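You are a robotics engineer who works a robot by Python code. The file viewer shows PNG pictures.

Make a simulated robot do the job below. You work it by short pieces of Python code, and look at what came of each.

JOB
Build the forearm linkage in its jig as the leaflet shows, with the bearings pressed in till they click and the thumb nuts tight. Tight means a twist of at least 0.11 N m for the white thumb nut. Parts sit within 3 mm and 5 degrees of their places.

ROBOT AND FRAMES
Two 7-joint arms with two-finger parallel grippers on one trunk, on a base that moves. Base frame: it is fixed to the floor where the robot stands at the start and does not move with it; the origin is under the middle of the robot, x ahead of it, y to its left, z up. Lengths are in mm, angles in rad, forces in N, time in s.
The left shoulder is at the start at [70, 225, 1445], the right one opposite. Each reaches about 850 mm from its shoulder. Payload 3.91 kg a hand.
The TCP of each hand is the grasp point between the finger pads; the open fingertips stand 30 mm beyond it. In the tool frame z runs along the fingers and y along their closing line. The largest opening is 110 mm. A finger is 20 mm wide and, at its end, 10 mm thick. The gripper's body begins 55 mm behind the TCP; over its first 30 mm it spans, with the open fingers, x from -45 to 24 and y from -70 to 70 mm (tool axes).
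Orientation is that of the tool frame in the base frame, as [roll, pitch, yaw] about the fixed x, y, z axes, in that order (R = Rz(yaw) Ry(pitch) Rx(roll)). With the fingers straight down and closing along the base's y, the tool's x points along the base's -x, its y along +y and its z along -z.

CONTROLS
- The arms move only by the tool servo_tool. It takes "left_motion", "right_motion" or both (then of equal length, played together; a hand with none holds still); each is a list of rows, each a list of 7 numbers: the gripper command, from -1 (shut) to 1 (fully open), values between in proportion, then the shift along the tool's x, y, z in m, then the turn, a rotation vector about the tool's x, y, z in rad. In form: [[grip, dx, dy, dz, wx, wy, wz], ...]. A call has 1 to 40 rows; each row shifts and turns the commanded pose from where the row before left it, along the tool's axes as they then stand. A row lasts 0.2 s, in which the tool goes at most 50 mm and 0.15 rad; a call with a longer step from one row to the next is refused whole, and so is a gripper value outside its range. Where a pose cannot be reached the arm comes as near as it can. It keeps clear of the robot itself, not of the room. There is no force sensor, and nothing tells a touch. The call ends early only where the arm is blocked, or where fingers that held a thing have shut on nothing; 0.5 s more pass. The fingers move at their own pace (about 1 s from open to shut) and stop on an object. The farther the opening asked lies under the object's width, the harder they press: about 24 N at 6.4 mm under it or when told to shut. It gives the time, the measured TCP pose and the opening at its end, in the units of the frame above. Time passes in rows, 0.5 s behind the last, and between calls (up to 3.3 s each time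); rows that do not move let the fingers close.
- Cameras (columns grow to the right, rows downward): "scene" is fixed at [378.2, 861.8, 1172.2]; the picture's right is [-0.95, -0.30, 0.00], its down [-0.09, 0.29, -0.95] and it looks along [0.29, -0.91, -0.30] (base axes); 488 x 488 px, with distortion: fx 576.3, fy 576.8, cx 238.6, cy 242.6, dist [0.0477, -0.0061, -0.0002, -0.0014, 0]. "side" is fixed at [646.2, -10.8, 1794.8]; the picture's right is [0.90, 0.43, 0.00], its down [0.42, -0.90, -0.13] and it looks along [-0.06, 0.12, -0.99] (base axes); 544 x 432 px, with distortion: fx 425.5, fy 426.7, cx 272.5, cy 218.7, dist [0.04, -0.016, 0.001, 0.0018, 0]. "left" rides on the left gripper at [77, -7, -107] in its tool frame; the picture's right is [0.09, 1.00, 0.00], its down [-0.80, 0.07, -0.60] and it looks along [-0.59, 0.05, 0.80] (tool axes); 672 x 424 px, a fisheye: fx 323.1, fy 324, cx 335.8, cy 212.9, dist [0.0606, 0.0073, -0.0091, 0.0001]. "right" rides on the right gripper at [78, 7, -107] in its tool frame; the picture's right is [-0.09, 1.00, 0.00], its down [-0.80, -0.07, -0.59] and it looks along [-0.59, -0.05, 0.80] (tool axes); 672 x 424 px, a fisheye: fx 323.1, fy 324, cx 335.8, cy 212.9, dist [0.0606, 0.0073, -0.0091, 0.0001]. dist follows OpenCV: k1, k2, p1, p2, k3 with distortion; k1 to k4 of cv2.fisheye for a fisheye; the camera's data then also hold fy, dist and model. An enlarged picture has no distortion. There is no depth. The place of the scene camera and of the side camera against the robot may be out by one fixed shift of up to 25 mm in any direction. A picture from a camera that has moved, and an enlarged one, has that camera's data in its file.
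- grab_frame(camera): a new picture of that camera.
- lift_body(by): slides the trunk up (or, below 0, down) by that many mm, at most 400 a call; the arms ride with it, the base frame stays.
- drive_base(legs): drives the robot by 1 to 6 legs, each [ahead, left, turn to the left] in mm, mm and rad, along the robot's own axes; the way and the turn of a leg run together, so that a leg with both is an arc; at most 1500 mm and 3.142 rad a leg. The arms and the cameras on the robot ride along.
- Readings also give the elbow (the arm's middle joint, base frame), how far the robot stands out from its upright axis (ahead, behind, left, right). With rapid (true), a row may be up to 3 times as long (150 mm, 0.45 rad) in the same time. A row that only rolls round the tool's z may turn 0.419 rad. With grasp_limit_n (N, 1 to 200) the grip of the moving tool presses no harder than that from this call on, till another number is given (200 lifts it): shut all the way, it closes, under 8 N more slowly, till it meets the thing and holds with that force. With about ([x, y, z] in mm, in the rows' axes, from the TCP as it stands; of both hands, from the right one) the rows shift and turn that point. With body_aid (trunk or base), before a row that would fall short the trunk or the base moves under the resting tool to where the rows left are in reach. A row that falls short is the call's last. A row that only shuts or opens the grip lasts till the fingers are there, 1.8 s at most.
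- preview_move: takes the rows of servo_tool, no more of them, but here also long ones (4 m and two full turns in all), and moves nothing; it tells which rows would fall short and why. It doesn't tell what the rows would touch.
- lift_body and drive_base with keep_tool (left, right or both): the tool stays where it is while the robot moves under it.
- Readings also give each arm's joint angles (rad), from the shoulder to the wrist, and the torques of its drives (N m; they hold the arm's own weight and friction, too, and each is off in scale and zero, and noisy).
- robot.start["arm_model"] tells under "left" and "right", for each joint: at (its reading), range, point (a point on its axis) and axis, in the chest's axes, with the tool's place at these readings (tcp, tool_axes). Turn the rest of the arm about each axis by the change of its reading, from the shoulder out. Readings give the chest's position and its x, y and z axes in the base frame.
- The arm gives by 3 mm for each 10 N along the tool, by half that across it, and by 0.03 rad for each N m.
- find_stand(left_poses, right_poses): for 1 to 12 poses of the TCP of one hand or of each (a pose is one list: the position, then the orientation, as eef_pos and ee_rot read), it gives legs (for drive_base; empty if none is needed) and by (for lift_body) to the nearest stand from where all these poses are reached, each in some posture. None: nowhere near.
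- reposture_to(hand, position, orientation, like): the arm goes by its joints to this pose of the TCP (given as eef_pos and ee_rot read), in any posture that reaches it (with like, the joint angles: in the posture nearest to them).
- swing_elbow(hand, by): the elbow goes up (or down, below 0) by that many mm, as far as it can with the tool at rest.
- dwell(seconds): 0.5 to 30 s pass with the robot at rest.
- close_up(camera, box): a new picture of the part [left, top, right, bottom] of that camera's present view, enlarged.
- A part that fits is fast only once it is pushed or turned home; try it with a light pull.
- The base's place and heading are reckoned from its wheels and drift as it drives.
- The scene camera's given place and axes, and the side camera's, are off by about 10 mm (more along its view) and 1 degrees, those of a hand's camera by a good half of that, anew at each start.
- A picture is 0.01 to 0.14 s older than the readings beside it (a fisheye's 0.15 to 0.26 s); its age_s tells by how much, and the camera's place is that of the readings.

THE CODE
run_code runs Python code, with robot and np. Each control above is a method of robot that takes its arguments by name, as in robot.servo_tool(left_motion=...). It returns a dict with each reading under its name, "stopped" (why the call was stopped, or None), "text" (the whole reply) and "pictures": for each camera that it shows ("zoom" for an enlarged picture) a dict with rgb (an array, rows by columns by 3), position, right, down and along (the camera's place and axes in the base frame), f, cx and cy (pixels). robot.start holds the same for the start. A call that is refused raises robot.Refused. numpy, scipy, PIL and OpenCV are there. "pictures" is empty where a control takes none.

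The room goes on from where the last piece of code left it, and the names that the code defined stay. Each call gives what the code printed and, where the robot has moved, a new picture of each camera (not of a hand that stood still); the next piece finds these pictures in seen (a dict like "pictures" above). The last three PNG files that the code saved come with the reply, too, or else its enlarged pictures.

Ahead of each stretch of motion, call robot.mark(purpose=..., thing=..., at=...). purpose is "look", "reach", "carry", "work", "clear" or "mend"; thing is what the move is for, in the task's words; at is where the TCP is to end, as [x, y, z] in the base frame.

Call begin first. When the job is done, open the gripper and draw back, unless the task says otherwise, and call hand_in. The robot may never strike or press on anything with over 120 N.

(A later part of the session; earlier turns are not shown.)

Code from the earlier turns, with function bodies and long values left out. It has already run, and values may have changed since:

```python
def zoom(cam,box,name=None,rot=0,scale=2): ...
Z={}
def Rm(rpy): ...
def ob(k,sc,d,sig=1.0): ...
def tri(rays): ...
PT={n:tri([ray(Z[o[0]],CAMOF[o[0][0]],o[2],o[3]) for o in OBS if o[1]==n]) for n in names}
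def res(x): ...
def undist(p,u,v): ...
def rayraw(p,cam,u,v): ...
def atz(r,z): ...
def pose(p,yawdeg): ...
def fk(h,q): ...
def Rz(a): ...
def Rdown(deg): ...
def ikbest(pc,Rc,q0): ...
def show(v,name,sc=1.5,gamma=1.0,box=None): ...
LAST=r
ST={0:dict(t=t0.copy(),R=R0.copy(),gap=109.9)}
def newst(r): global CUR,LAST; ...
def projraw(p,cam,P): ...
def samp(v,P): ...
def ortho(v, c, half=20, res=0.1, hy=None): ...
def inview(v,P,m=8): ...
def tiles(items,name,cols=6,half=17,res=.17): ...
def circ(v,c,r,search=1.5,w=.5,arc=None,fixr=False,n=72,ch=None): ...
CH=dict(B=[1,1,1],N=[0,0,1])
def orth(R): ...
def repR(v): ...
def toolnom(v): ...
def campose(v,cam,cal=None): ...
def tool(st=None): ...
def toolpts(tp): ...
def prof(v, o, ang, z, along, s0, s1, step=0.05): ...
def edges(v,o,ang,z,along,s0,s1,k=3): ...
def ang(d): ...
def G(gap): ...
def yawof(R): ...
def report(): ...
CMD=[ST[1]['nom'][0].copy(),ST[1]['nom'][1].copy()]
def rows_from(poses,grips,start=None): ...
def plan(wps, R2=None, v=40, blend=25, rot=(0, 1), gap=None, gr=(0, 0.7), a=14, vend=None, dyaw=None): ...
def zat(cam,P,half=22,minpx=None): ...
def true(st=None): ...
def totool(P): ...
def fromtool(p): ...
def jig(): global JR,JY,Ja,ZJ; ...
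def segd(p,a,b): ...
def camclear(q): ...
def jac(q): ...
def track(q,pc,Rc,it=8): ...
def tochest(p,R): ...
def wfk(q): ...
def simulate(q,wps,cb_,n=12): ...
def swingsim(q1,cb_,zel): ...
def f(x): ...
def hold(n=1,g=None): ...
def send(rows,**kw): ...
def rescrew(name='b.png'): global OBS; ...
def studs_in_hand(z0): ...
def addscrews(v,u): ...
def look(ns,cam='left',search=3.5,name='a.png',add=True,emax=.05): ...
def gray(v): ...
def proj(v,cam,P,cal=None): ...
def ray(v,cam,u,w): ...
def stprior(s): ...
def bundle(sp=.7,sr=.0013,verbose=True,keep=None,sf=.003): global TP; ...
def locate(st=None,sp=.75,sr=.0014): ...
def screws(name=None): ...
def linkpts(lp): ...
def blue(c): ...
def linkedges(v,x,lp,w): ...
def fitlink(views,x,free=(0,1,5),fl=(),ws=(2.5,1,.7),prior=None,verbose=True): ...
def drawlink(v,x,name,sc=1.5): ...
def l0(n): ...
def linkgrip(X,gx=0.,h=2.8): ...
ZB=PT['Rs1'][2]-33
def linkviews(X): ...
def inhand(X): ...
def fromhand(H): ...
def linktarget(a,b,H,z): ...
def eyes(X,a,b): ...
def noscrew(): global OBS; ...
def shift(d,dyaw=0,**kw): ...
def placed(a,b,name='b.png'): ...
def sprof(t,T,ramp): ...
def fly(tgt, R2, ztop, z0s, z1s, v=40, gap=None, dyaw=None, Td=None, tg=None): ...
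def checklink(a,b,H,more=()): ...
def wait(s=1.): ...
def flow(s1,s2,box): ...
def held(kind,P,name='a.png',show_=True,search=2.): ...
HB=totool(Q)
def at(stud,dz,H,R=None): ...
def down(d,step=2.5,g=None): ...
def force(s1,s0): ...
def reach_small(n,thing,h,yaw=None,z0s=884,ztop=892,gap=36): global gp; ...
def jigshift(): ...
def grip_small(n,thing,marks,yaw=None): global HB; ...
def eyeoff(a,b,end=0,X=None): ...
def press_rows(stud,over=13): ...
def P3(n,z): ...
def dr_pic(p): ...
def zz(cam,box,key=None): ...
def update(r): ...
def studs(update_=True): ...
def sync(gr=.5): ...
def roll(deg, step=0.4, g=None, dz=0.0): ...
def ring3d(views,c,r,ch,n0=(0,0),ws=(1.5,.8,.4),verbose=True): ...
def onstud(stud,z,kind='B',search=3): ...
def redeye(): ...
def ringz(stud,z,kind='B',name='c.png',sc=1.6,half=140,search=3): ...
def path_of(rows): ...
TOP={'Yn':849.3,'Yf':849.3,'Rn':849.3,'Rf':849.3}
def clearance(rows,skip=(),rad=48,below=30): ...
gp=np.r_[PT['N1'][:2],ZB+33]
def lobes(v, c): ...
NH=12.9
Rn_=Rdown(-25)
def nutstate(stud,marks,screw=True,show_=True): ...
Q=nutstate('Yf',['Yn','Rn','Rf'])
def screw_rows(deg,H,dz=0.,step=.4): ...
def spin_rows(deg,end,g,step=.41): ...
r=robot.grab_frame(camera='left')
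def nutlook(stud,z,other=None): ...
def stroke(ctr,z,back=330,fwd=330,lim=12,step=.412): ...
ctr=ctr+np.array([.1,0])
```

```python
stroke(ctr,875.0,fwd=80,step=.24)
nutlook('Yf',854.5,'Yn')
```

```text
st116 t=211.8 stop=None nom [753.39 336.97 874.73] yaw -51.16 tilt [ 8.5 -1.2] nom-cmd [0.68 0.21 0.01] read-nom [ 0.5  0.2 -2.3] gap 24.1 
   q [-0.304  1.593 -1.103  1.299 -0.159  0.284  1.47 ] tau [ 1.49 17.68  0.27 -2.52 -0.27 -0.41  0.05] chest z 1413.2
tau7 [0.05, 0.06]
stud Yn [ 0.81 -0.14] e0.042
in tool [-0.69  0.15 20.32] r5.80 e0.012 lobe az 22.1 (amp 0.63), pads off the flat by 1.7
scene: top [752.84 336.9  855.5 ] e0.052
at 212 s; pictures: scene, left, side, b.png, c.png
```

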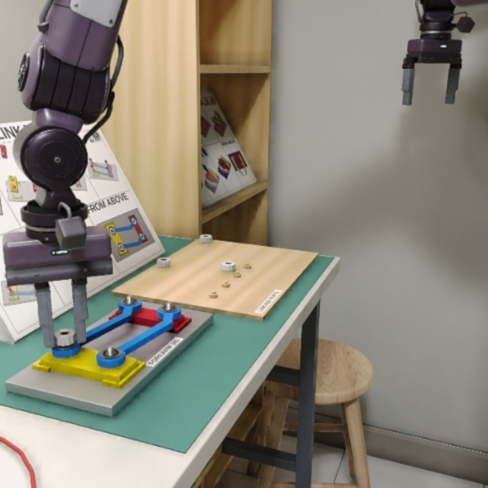

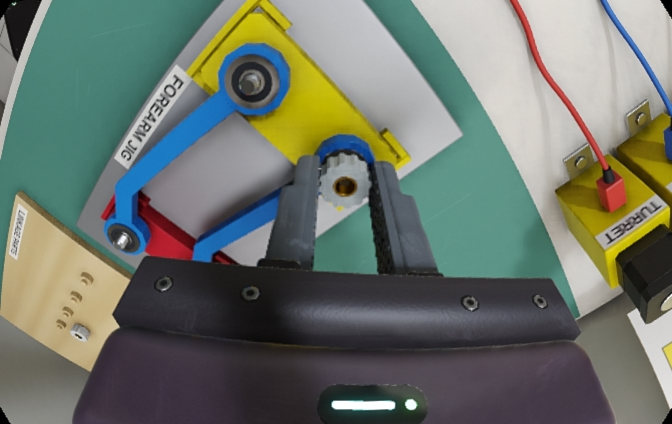

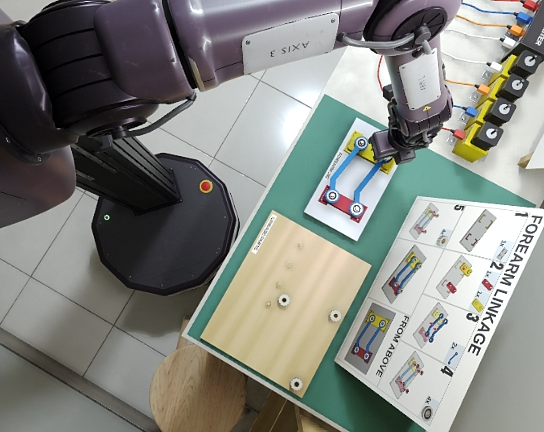

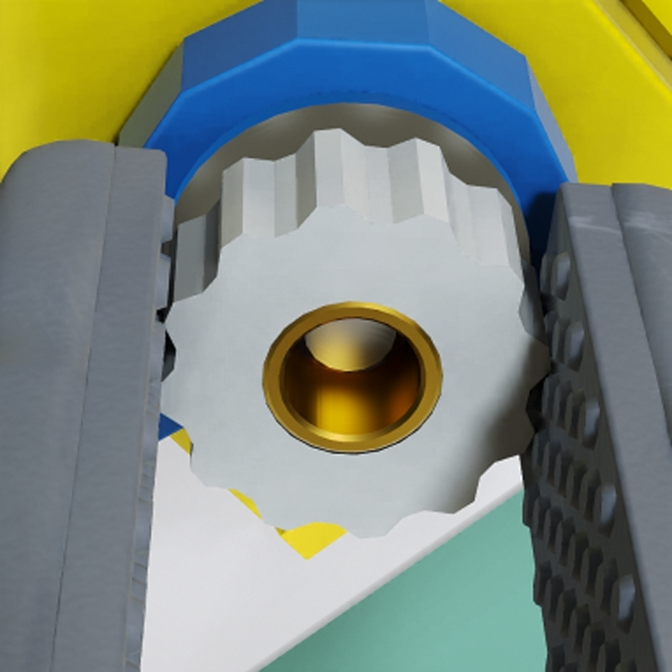

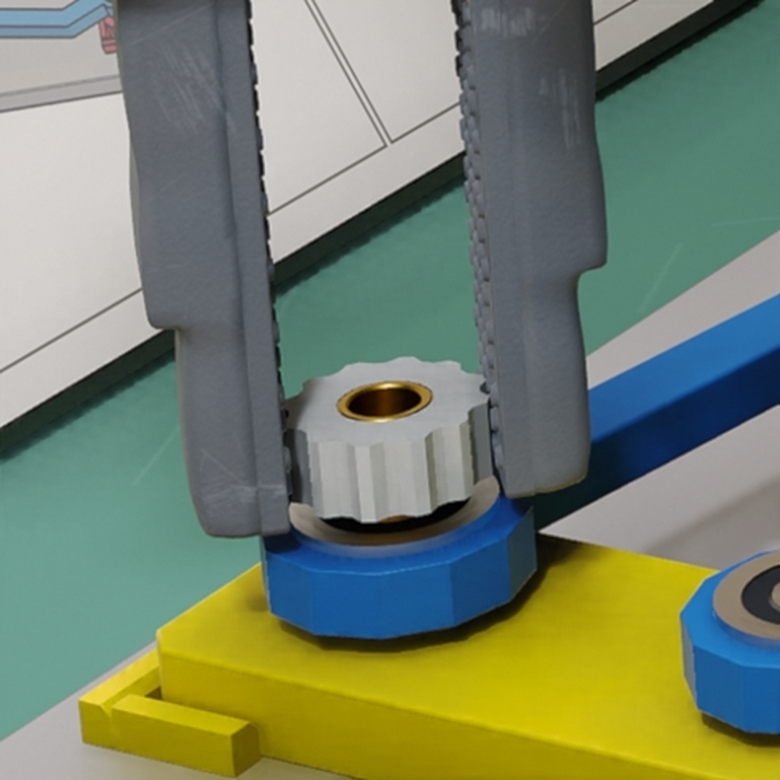

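```python
def lobes2(v,c,verbose=False):
    # fit of the whole lobed outline of the top face; returns the azimuth of a lobe (mod 30)
    c=np.array(c,float); az=ang(c-campose(v,v['cam'])[0]); best=[]
    for ph in np.arange(0,30,.1):
        a=np.radians(ph+np.arange(12)[:,None]*30+np.array([-11.25,-3.75,3.75,11.25])[None]); r=np.array([11.2,12.45,12.45,11.2])
        V=np.stack([np.cos(a)*r,np.sin(a)*r,0*a],-1); A=np.r_[V[:,0],V[:,2]]; B=np.r_[V[:,1],V[:,3]]
        m=np.abs((np.degrees(np.arctan2((A+B)[:,1],(A+B)[:,0]))-az+180)%360-180); wt=np.clip((55-m)/20,0,1)
        T=(B-A)/np.linalg.norm(B-A,axis=1)[:,None]; N=np.c_[T[:,1],-T[:,0],0*T[:,0]]
        P=c+A[:,None]+(B-A)[:,None]*np.linspace(.15,.85,6)[None,:,None]
        g=np.linalg.norm(samp(v,P+N[:,None]*.15)-samp(v,P-N[:,None]*.15),axis=-1); best.append((np.sqrt(g).mean(1)*wt).sum()/wt.sum())
    b=np.array(best); w=np.clip(b-(b.max()*.7+np.median(b)*.3),0,None); return (np.degrees(np.angle((w*np.exp(12j*np.radians(np.arange(0,30,.1)))).sum()))/12)%30
def boredepth(v,c):
    # depth of the stud's top under the nut's top, from the hand camera
    az=ang(np.array(c)-campose(v,v['cam'])[0]); th=np.radians(az+np.linspace(-60,60,40)); D=np.stack([np.cos(th),np.sin(th),0*th],-1); ds=np.arange(4.5,9.5,.02)
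    g=np.array([np.sqrt(np.linalg.norm(samp(v,c-[0,0,d]+D*3.1)-samp(v,c-[0,0,d]+D*2.9),axis=-1)).mean() for d in ds]); w=np.clip(g-(g.max()*.7+np.median(g)*.3),0,None); return (w*ds).sum()/w.sum()
for k,v in list(Z.items()):
    if v['cam']=='left' and v['st']>=111:
        z={111:856.7,113:855.6}.get(v['st'],855.2)
        c,rr,e=circ(v,np.r_[PT['Yf'][:2],z],5.72,3,ch=CH['N'],w=.4); print(k,v['st'],c.round(2),'%.2f %.3f'%(rr,e),'lobe %.2f'%lobes2(v,c),'%.2f'%lobes(v,c)[0],'depth %.2f'%boredepth(v,c))
jigshift()
vs0=zat('scene',np.r_[PT['Yf'][:2],856],22); c0,rr,e=circ(vs0,np.r_[PT['Yf'][:2],855.2],5.72,2,ch=CH['N'],w=.4); print('scene lobe',lobes2(vs0,c0))
```

```text
l_508 111 [754.44 336.49 856.7 ] 5.77 0.010 lobe 20.44 20.48 depth 7.62
l_511 113 [753.87 336.35 855.6 ] 5.77 0.011 lobe 19.86 19.79 depth 6.44
l_514 115 [752.46 335.15 855.2 ] 5.75 0.012 lobe 20.31 20.31 depth 5.84
l_517 117 [753.86 336.26 855.2 ] 5.77 0.012 lobe 20.80 22.38 depth 5.80
c5 [665. 370.] [-0.27  0.28] 0.96
c5 [783. 362.] [ 0.08 -0.04] 0.89
c4 [647. 234.] [-0.11  0.09] 1.0
c4 [660. 225.] [-0.51 -0.01] 0.88
s3 [665. 370.] [0.09 0.07] 0.99
s3 [653. 314.] [ 0.03 -0.02] 0.98
s2 [656. 182.] [ 0.09 -0.04] 0.98
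s2 [763. 174.] [ 0.11 -0.11] 0.99
scene lobe 21.079346546646086
at 212 s; pictures: 925_zoom.png, 926_zoom.png, 927_zoom.png
```

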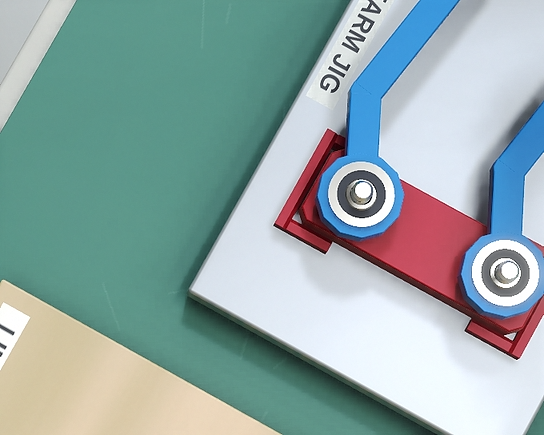

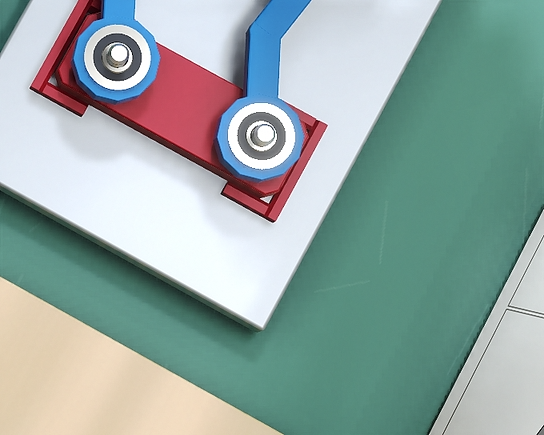

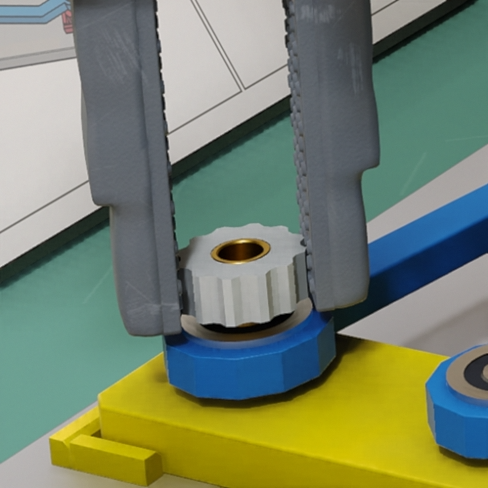

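```python
send(hold(2,-1)+roll(-33,step=.2),grasp_limit_n=200); wait(.5)
print('tau7',[float(ST[s]['tau'][6]) for s in (CUR-1,CUR)])
def nutlook(stud,z,other=None,scene=True):
    P=np.r_[PT[stud][:2],z]
    if other:
        v2=zat('scene',PT[other]); c,rr,e=circ(v2,PT[other],3.0,1.2,w=.35); print('stud',other,(c-PT[other])[:2].round(2),'e%.3f'%e)
    vl=zat('left',P,22); show(vl,'b.png',1.0); c,rr,e=circ(vl,P,5.72,3,ch=CH['N'],w=.4); ph=lobes2(vl,c); dp=boredepth(vl,c)
    print('in tool',totool(c).round(2),'r%.2f e%.3f'%(rr,e),'lobe az %.1f, pads off the flat by %.1f'%(ph,(yawof(true()[1])+90-ph)%30-15),'DEPTH %.2f'%dp)
    v=zat('scene',np.r_[PT[stud][:2],856],22); show(v,'c.png',1.6); c,rr,e=circ(v,P,5.72,2,ch=CH['N'],w=.4,fixr=True); t,d=ray(v,'scene',*proj(v,'scene',c)); print('scene: top',tri([(t,d),(PT[stud],np.array([0,0,1.]))]).round(2),'e%.3f'%e,'lobe %.1f'%lobes2(v,c))
    return dp
nutlook('Yf',855.2,'Yn')
```

```text
st118 t=213.6 stop=None nom [753.92 337.71 874.44] yaw -84.08 tilt [4.8 0.5] nom-cmd [ 1.21  0.95 -0.28] read-nom [ 1.   0.5 -1.4] gap 23.5 
   q [-0.312  1.592 -1.094  1.297 -0.162  0.288  0.892] tau [ 1.86 17.05  1.08 -2.87 -0.05 -0.3   0.07] chest z 1413.2
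tau7 [0.07, 0.06]
stud Yn [ 0.77 -0.12] e0.041
in tool [-1.15  0.06 19.35] r5.74 e0.016 lobe az 20.6, pads off the flat by 0.4 DEPTH 5.85
scene: top [752.76 336.85 855.44] e0.045 lobe 20.6
at 214 s; pictures: scene, left, side, b.png, c.png
```

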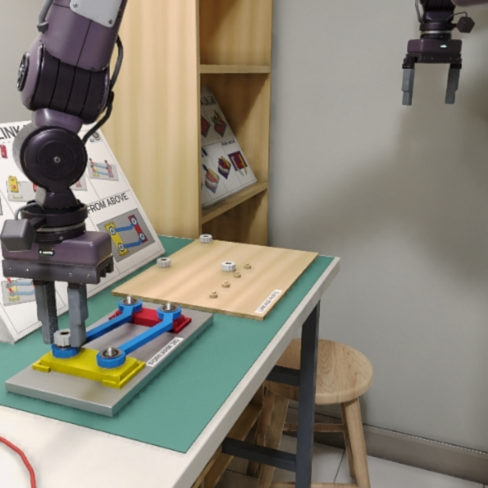

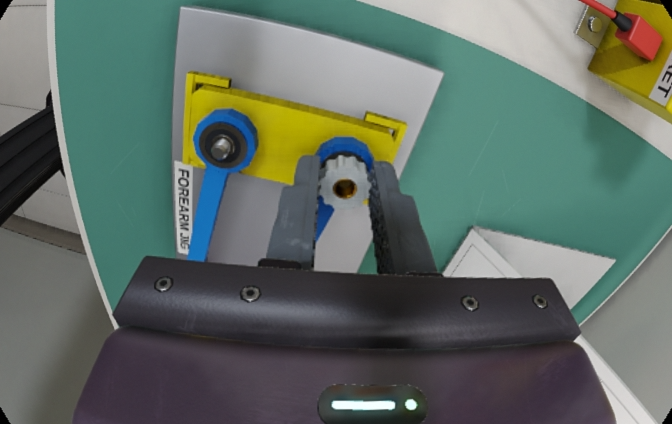

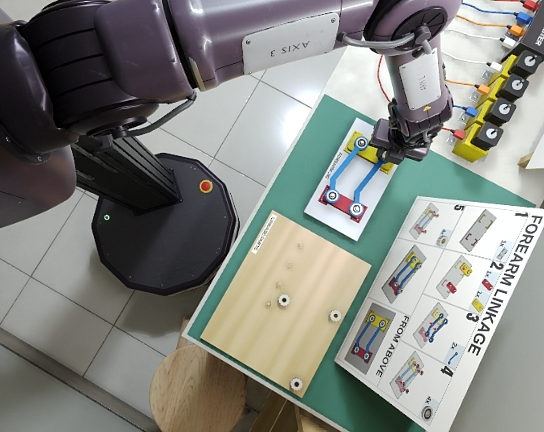

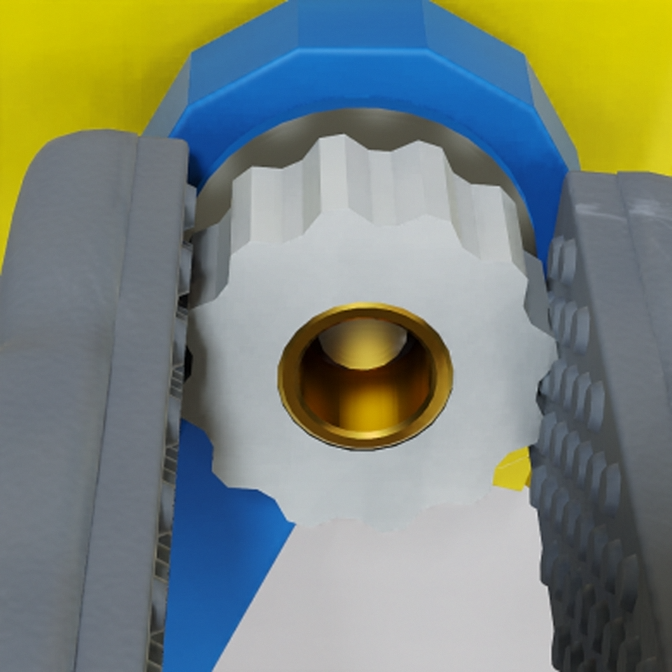

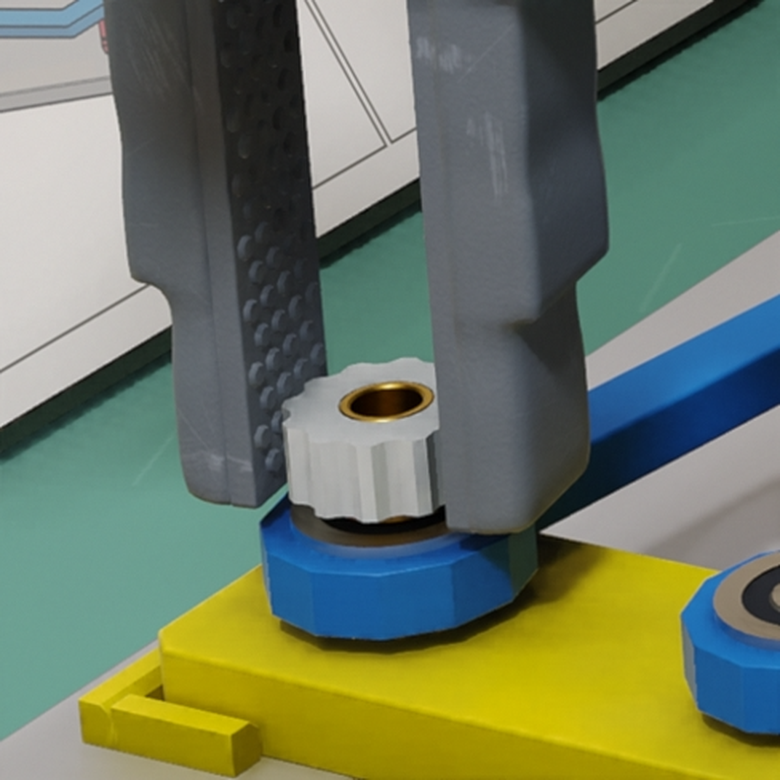

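```python
send(roll(-2.0,step=.012)); wait(.5)
print('tau7',[float(ST[s]['tau'][6]) for s in range(CUR-3,CUR+1)], [float(ST[s]['q'][6]) for s in range(CUR-3,CUR+1)])
print(LAST['text'])
```

```text
st120 t=215.0 stop=None nom [754.18 337.09 875.82] yaw -85.81 tilt [2.5 1.4] nom-cmd [1.47 0.33 1.1 ] read-nom [ 0.7  0.6 -2.9] gap 23.5 
   q [-0.311  1.592 -1.091  1.295 -0.171  0.29   0.859] tau [ 1.89 16.48  1.08 -2.3  -0.17 -0.13 -0.15] chest z 1413.2
tau7 [0.07, 0.06, -0.15, -0.11] [0.892, 0.894, 0.859, 0.859]
t: 215.5
left_eef_pos: [755.4, 336.5, 872.9]
left_ee_rot: [3.14, 0.002, 1.644]
left_finger_gap: 23.5
left_joint angles: [-0.311, 1.592, -1.091, 1.295, -0.171, 0.29, 0.859]
left_joint torques: [1.8, 17.09, 0.97, -1.82, -0.06, -0.26, -0.11]
left_elbow: [625.0, 283.7, 1399.9]
right_eef_pos: [365.5, -493.3, 1111.8]
right_ee_rot: [3.141, 0.0, 2.315]
right_finger_gap: 110.3
right_joint angles: [1.756, 0.761, -1.937, 1.798, -1.307, 0.077, 2.594]
right_joint torques: [16.63, -0.64, 8.45, -0.28, 0.09, 0.06, -0.1]
right_elbow: [84.4, -517.9, 1448.3]
trunk travel left (down, up): [-909.0, 31.0]
robot x, y, heading: [197.5, -11.9, -0.825]
stands out: [523.0, 265.0, 716.0, 492.0]
chest position: [195.9, -15.4, 1413.2]
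chest axes: [[0.6775, -0.7355, -0.0028], [0.7355, 0.6775, -0.0014], [0.0029, -0.0012, 1.0]]
at 215 s; pictures: scene, side
```

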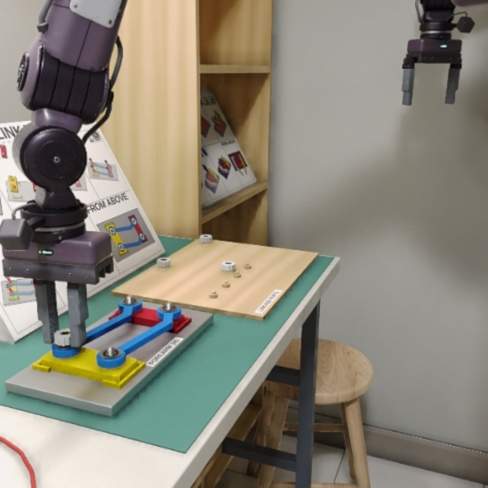

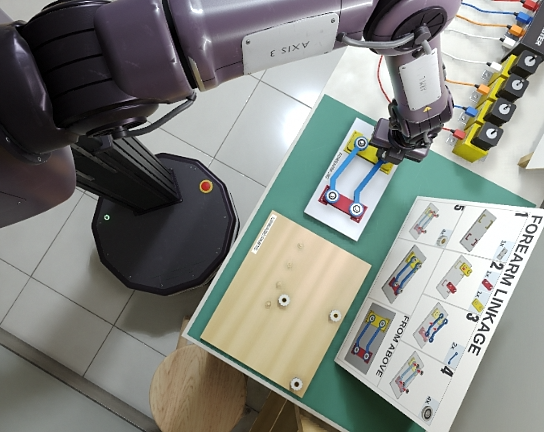

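```python
jigshift()
for n in ('Rn','Rf'):
    for cam in ('side','scene'):
        v=zat(cam,PT[n]); c,rr,e=circ(v,PT[n],3.0,1.4,w=.35); print(n,cam,(c-PT[n])[:2].round(2),'%.2f %.3f'%(rr,e))
nutlook('Yf',855.2,'Yn')
```

```text
c5 [665. 370.] [-0.27  0.21] 0.96
c5 [783. 362.] [ 0.2 -0.1] 0.82
c4 [647. 234.] [-0.11  0.09] 1.0
c4 [660. 225.] [-0.53 -0.03] 0.88
s3 [665. 370.] [0.09 0.07] 0.99
s3 [653. 314.] [ 0.03 -0.11] 0.99
s2 [656. 182.] [ 0.09 -0.05] 0.98
s2 [763. 174.] [ 0.11 -0.11] 0.99
Rn side [-0.05  0.09] 3.01 0.038
Rn scene [0.   0.02] 3.00 0.049
Rf side [0.   0.07] 3.04 0.033
Rf scene [-0.    0.04] 3.03 0.040
stud Yn [ 0.62 -0.15] e0.043
in tool [-1.96  0.14 20.69] r5.79 e0.014 lobe az 19.6, pads off the flat by -0.5 DEPTH 5.88
scene: top [752.63 336.75 855.52] e0.040 lobe 20.1
at 215 s; pictures: b.png, c.png
```

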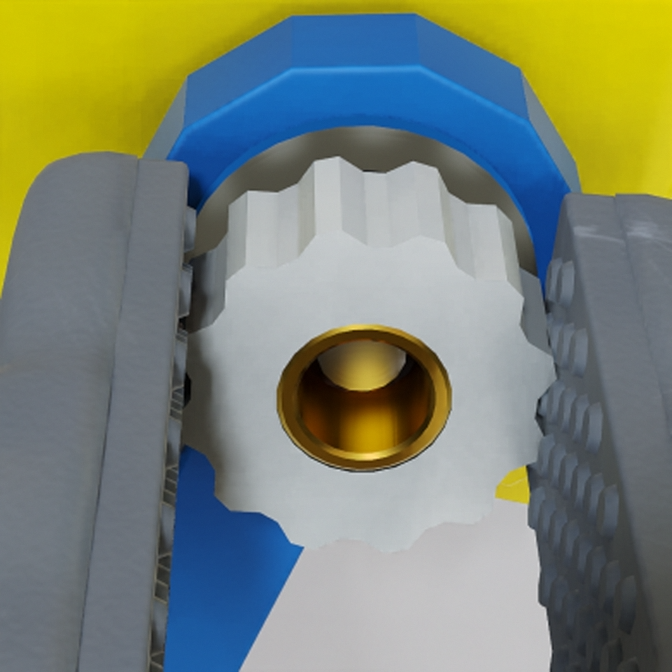

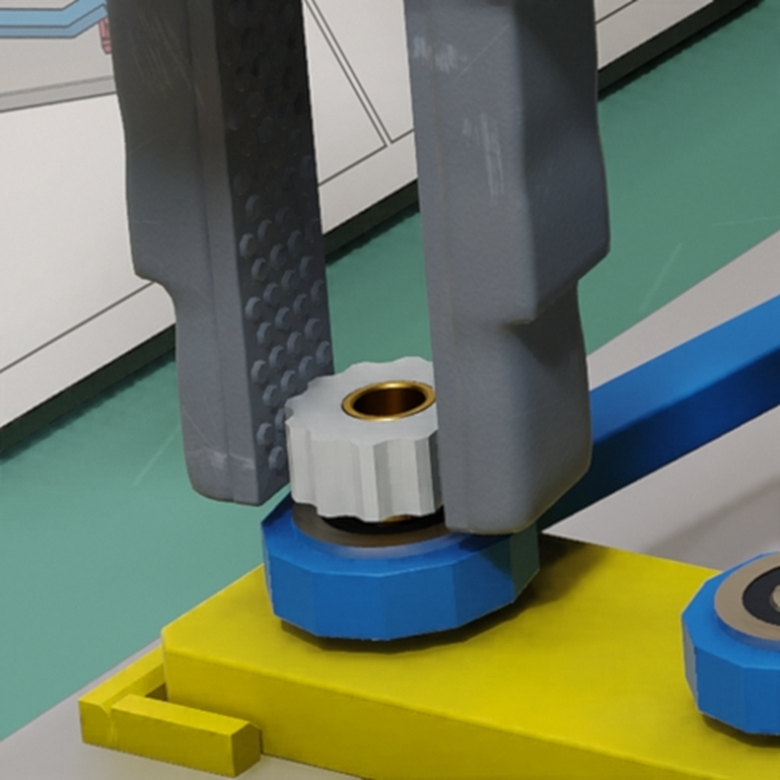

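```python
TOP['Yf']=855.3
def reach_nut(n,yaw,frm):
    global gp
    gp=np.r_[PT[n][:2],ZB+33]
    robot.mark(purpose='reach',thing='white thumb nut',at=gp.tolist())
    rows=fly(gp+[0,0,2.0],Rdown(yaw),898,890,860,gap=36,tg=0); cl=clearance(rows,skip=(frm,)); print(len(rows),cl)
    assert min(list(cl.values())+[99])>6
    send(hold(1,G(36))+rows); wait(.5)
reach_nut('N2',-10,'Yf')
def studs2(ns):
    for n in ns:
        res_={}
        for cam in ('side','scene'):
            v=zat(cam,PT[n]); c,rr,e=circ(v,PT[n],3.0,1.4,w=.35)
            if e<.062 and abs(rr-3.02)<.13: res_[cam]=c-(np.array([0,.1,0]) if cam=='side' else 0)
        print(n,{k:(c-PT[n])[:2].round(2).tolist() for k,c in res_.items()})
        if res_: PT[n]=res_['side']*.7+res_['scene']*.3 if len(res_)==2 else list(res_.values())[0]
studs2(['Yn','Rn','Rf'])
look(['N2','P2','P3','P4'],name='a.png'); locate(); rescrew()
show(zat('scene',PT['N2'],30),'b.png',1.6)
show(zat('scene',[PT['Yf'],PT['Yn']],30),'c.png',1.8)
```

```text
20 {'Rn': 18.7, 'Rf': 18.7}
st122 t=220.3 stop=None nom [680.04 -55.55 845.77] yaw -10.08 tilt [2.3 2.2] nom-cmd [-0.57 -0.84  0.38] read-nom [0.5 0.7 0.1] gap 35.5 
   q [ 0.258  0.955 -0.836  1.511 -1.009 -0.569  2.335] tau [ 9.4   7.79  5.33  5.34 -0.02  0.08  0.02] chest z 1413.9
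Yn {'scene': [0.61, -0.14]}
Rn {'scene': [-0.0, 0.01]}
Rf {'side': [0.0, -0.03], 'scene': [-0.0, 0.04]}
N2 [-0.8  -1.32] r5.73 e0.014; P2 [-0.43 -1.02] r2.61 e0.011; P3 [-0.61 -1.04] r2.61 e0.008; P4 [-0.71 -1.26] r2.60 e0.009
locate n 4 rms 1.25 [] true [681.39 -55.01 845.83] yaw -9.97 tilt [4.6 0.7] true-cmd [ 0.77 -0.3   0.45]
[[-1.4, -0.4, 66.1], [-1.6, -0.6, 60.8], [-1.4, -0.6, 63.9], [-1.6, -0.6, 67.5]]
locate n 8 rms 1.10 [] true [681.47 -55.   845.81] yaw -9.97 tilt [1.2 0.2] true-cmd [ 0.86 -0.28  0.43]
at 221 s; pictures: scene, left, side, a.png, b.png, c.png
```

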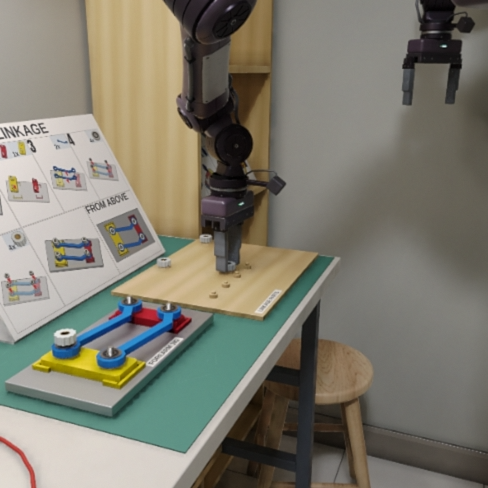

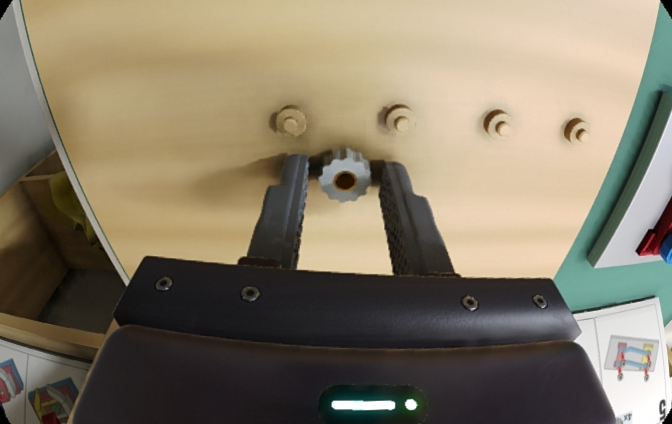

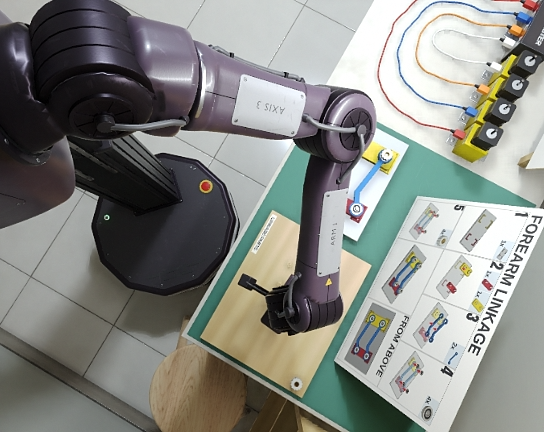

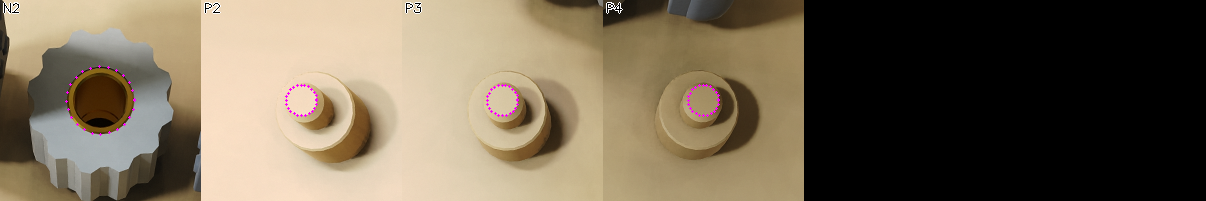

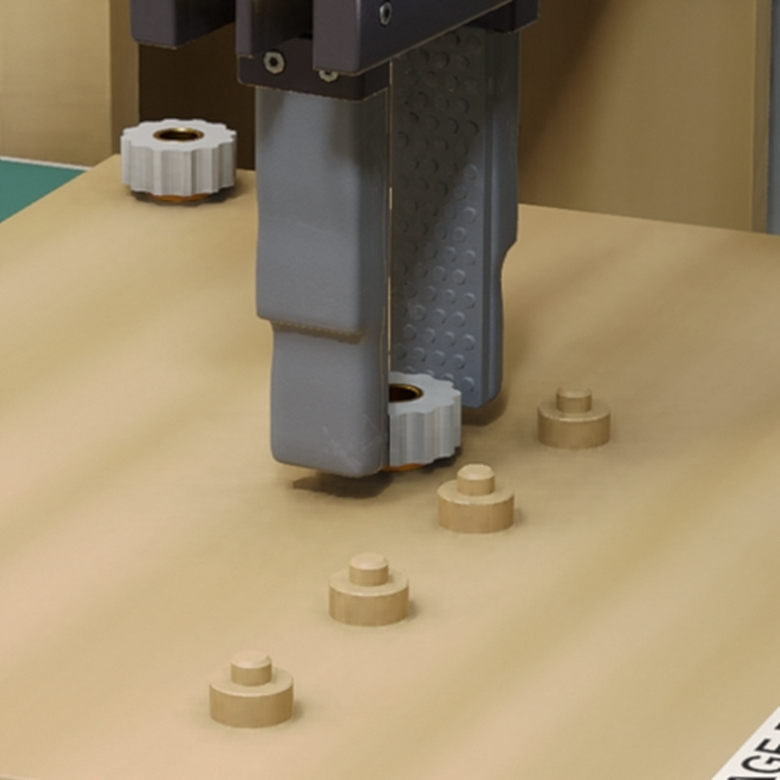

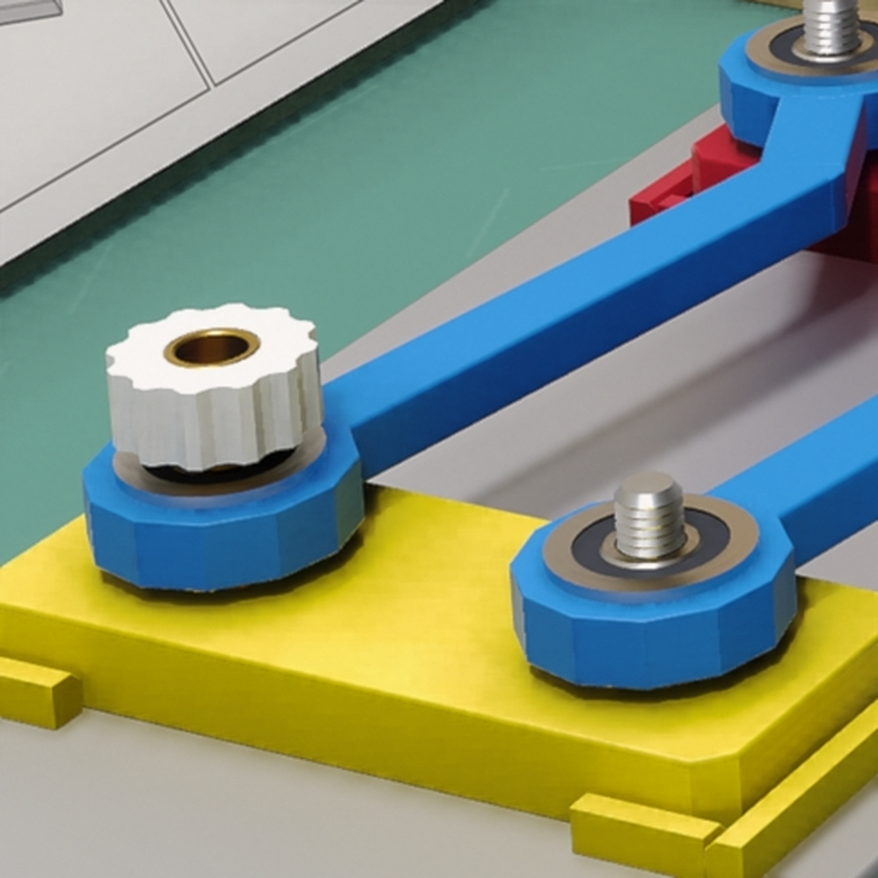

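```python
PT['Yf']=PT['Yf']+np.array([.6,-.14,0])
def grip_nut(n,marks,yaw):
    global HB
    sync(); robot.mark(purpose='reach',thing='white thumb nut',at=gp.tolist())
    send(plan([gp],Rdown(yaw),v=3,a=6)+hold(1)+hold(1,-1)); wait(.5)
    look(marks,name=None)
    try: locate()
    except Exception as e: print('locate',e)
    rescrew()
    v=zat('left',PT[n]); c,rr,e=circ(v,PT[n]+[0,0,.1],5.72,2,ch=CH['N'],w=.4); HB=totool(c); print('HB',HB,rr,e,'moved',(c-PT[n]).round(2),'gap',ST[CUR]['gap'])
    assert 22<ST[CUR]['gap']<25 and abs(HB[0])<2.5 and e<.03
def carry_nut(stud,yaw,marks):
    global Q,Rn_
    Rn_=Rdown(yaw); tgt=at(stud,NH+5.5,HB,Rn_)
    robot.mark(purpose='carry',thing='white thumb nut',at=at(stud,9.65,HB,Rn_).tolist())
    rows=fly(tgt,Rn_,899,862,888,v=36); cl=clearance(rows,rad=40,below=32.5); print(len(rows),cl)
    assert min(cl.values())>4.5
    send(rows); wait(.5)
    Q=nutstate(stud,marks)
    v=zat('scene',PT[stud]); c,rr,e=circ(v,PT[stud],3.0,1.2,w=.35); print('stud',(c-PT[stud]).round(2),rr,e)
grip_nut('N2',['P2','P3','P4'],-10)
carry_nut('Yn',-28,['Rn','Rf'])
```

```text
true [681.47 -55.   845.81] yaw -9.97 tilt [1.2 0.2] true-cmd [ 0.86 -0.28  0.43]
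st124 t=221.8 stop=None nom [679.95 -54.2  843.24] yaw -10.10 tilt [3.4 2.9] nom-cmd [-0.66  0.51 -0.14] read-nom [ 1.5 -0.4 -0.7] gap 23.9 
   q [ 0.257  0.949 -0.84   1.504 -1.002 -0.567  2.328] tau [ 9.79  8.24  5.59  5.13 -0.08 -0.04  0.07] chest z 1413.9
P2 [-0.25  0.01] r2.61 e0.011; P3 [-0.42  0.04] r2.61 e0.010; P4 [-0.51 -0.1 ] r2.60 e0.011
locate n 3 rms 0.78 [] true [681.05 -54.61 843.19] yaw -9.99 tilt [3.4 2.4] true-cmd [ 0.44  0.1  -0.2 ]
[[-1.4, -0.4, 57.2], [-1.4, -0.6, 59.6], [-1.6, -0.2, 60.6], [-1.4, -0.2, 61.7]]
locate n 7 rms 0.68 [] true [681.13 -54.6  843.14] yaw -10.00 tilt [-0.3  2. ] true-cmd [ 0.52  0.12 -0.25]
HB [ 0.322  0.017 19.834] 5.7211527758530645 0.015461563204732583 moved [0.2  0.23 0.1 ] gap 23.9
19 {'Yn': 5.8, 'Rn': 17.2}
st126 t=226.3 stop=None nom [692.35 340.94 887.01] yaw -27.96 tilt [ 9.5 -0.9] nom-cmd [ 0.66 -0.14 -0.54] read-nom [ 0.5  0.9 -0.2] gap 23.9 
   q [-0.38   1.696 -1.232  1.518  0.056  0.159  1.962] tau [ 1.19 14.94 -0.29 -0.24 -0.12 -0.1   0.11] chest z 1414.3
Rn [-0.13  0.21] r3.08 e0.064 BAD; Rf [0.58 1.12] r2.98 e0.116 BAD
locate n 0 rms 0.00 [] true [692.54 341.18 886.82] yaw -27.93 tilt [ 9.2 -2.4] true-cmd [ 0.85  0.09 -0.73]
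[[0.2, 0.8, 47.0], [-0.6, -0.8, 57.1], [0.2, -1.2, 62.2], [0.6, -1.4, 60.6]]
locate n 4 rms 0.87 [] true [692.77 340.85 886.81] yaw -27.93 tilt [ 9.7 -1.1] true-cmd [ 1.08 -0.23 -0.74]
held [692.5  340.96 866.86] in tool [ 0.47 -0.1  19.95] miss 0.34 [(np.float64(5.73), np.float64(0.012)), (np.float64(5.69), np.float64(0.082))]
rel stud [ 1.09 -0.29 17.55] top 866.86
stud [-0.02  0.01  0.  ] 3.0007499446828634 0.06536219228013301
at 227 s; pictures: scene, left, side, b.png, c.png
```

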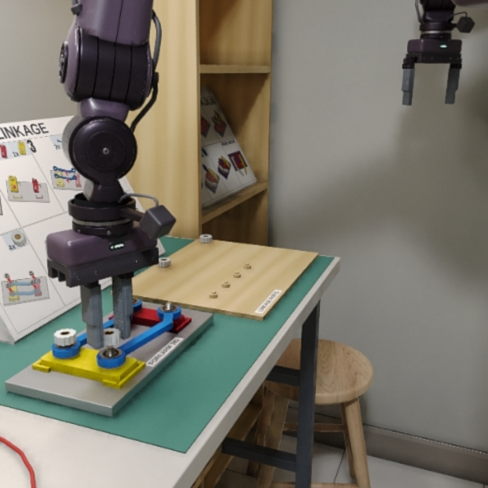

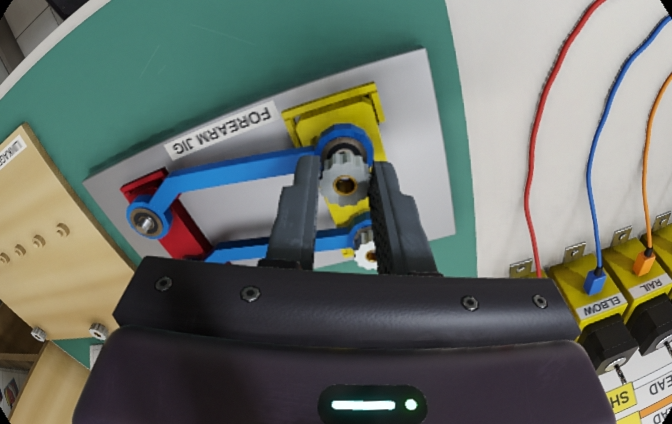

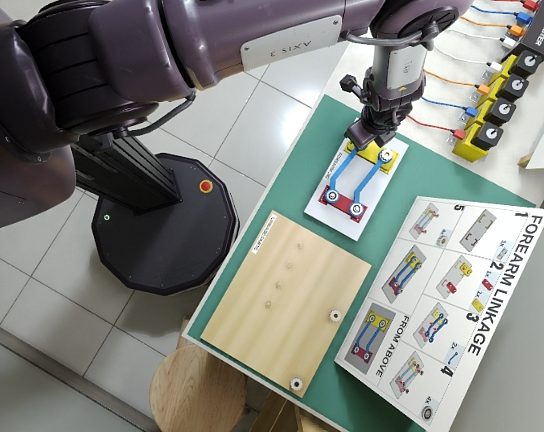

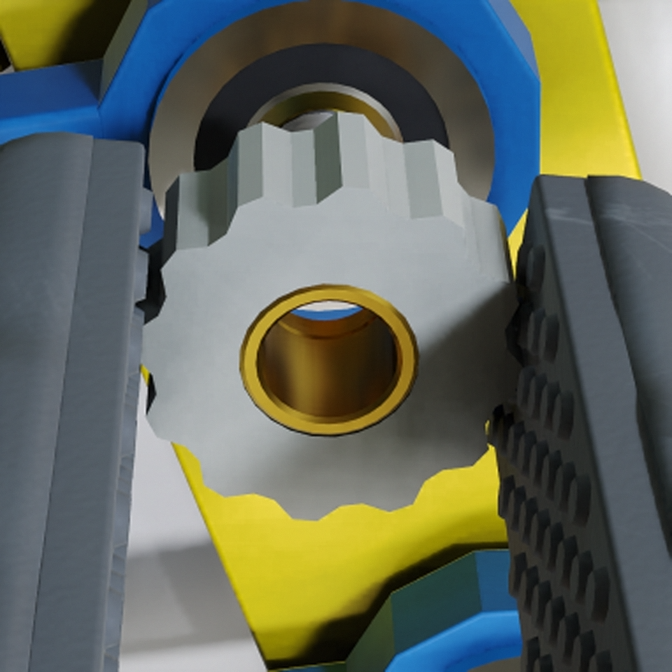

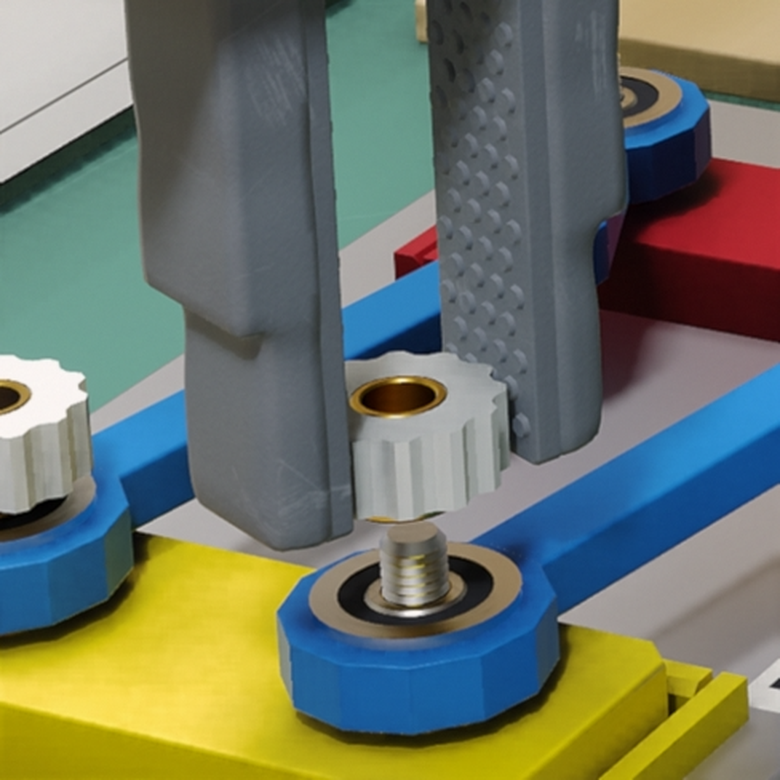

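```python
def seat_nut(stud,marks):
    global Q
    d=PT[stud]-Q; sync(0); s0=CUR
    send(shift([[d[0],d[1],-2.6],[d[0],d[1],d[2]+6.85]],v=2.5,a=5,blend=1)); wait(.5)
    Q=nutstate(stud,marks); print(force(CUR,s0))
seat_nut('Yn',['Rn'])
```

```text
true [692.77 340.85 886.81] yaw -27.93 tilt [ 9.7 -1.1] true-cmd [ 1.08 -0.23 -0.74]
st128 t=228.1 stop=None nom [690.58 341.15 878.93] yaw -27.98 tilt [ 9.9 -0.6] nom-cmd [-1.1   0.01  2.81] read-nom [0.5 0.7 0.2] gap 23.9 
   q [-0.377  1.662 -1.223  1.485  0.044  0.162  1.948] tau [ 1.02 12.48 -0.86 -0.78 -0.43 -0.13  0.02] chest z 1413.7
Rn [-0.34 -0.83] r3.02 e0.030
locate n 1 rms 0.02 [] true [691.34 341.36 878.72] yaw -27.97 tilt [ 9.4 -2.8] true-cmd [-0.34  0.21  2.6 ]
[[0.6, 1.4, 52.5], [0.0, -0.8, 60.5], [1.0, -0.8, 64.9], [0.4, 0.0, 67.1]]
locate n 5 rms 0.97 [] true [691.38 341.18 878.67] yaw -27.97 tilt [ 9.8 -2.2] true-cmd [-0.3   0.04  2.55]
held [691.03 341.26 858.81] in tool [ 0.53 -0.15 19.86] miss 0.44 [(np.float64(5.72), np.float64(0.011)), (np.float64(5.64), np.float64(0.079))]
rel stud [-0.38  0.    9.49] top 858.81
[-0.1 -1.8  8.4]
at 229 s; pictures: scene, left, side, b.png, c.png
```

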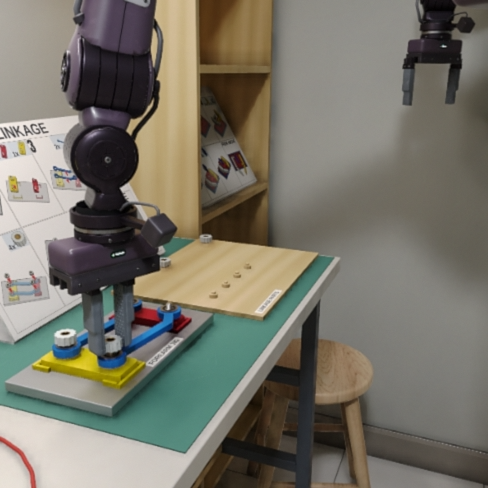

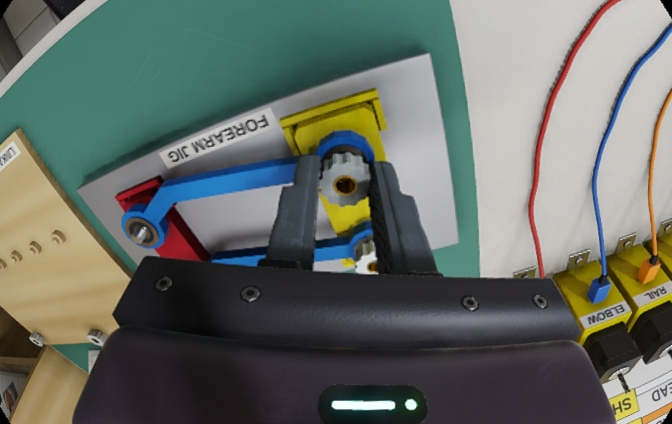

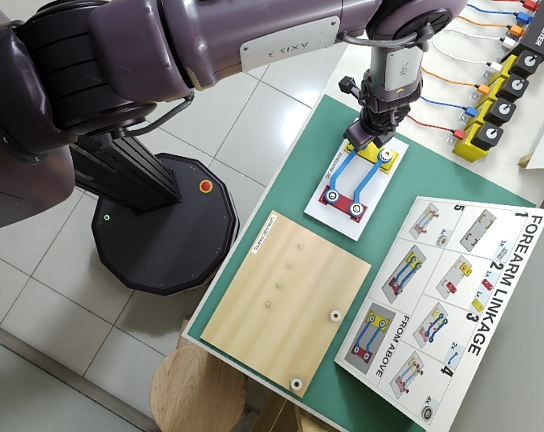

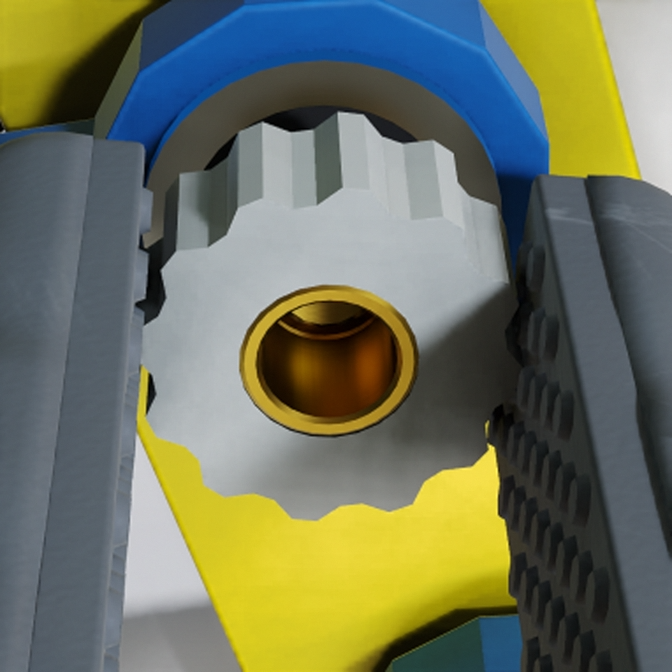

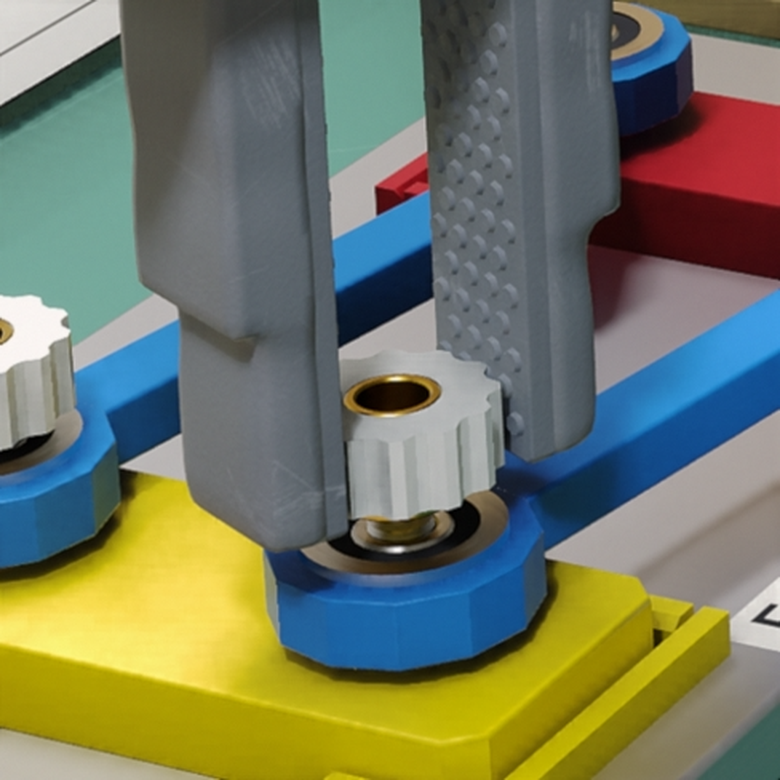

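```python
def first_stroke(stud):
    global ctr,TURN
    vl=zat('left',np.r_[PT[stud][:2],858.95],22); c,rr,e=circ(vl,np.r_[PT[stud][:2],858.95],5.72,3,ch=CH['N'],w=.4); print('lobe at start %.1f'%lobes2(vl,c))
    robot.mark(purpose='work',thing='white thumb nut',at=[float(PT[stud][0]),float(PT[stud][1]),875.0])
    TURN=float(np.degrees(ST[CUR]['q'][6]+2.88)); print('turn',TURN)
    send(screw_rows(-TURN,HB,dz=.3,step=.412)); wait(.5)
    ctr=(CMD[0]+CMD[1]@np.array([HB[0],HB[1],0]))[:2]
    return nutlook(stud,858.0)
first_stroke('Yn')
```

```text
lobe at start 0.5
turn 276.6240234891614
st130 t=231.3 stop=None nom [689.25 340.39 878.45] yaw 55.53 tilt [ 2.7 -6.8] nom-cmd [-2.35 -1.18  2.63] read-nom [ 2.5  1.8 -1. ] gap 23.8 
   q [-0.644  1.67  -0.99   1.478  0.073  0.173 -2.85 ] tau [ 0.38 11.46 -1.09 -0.67 -0.29 -0.26  0.02] chest z 1414.4
in tool [-0.14  0.06 20.5 ] r5.76 e0.014 lobe az 23.6, pads off the flat by -13.1 DEPTH 8.64
scene: top [691.2  341.12 857.63] e0.055 lobe 14.7
at 232 s; pictures: scene, left, side, b.png, c.png
```

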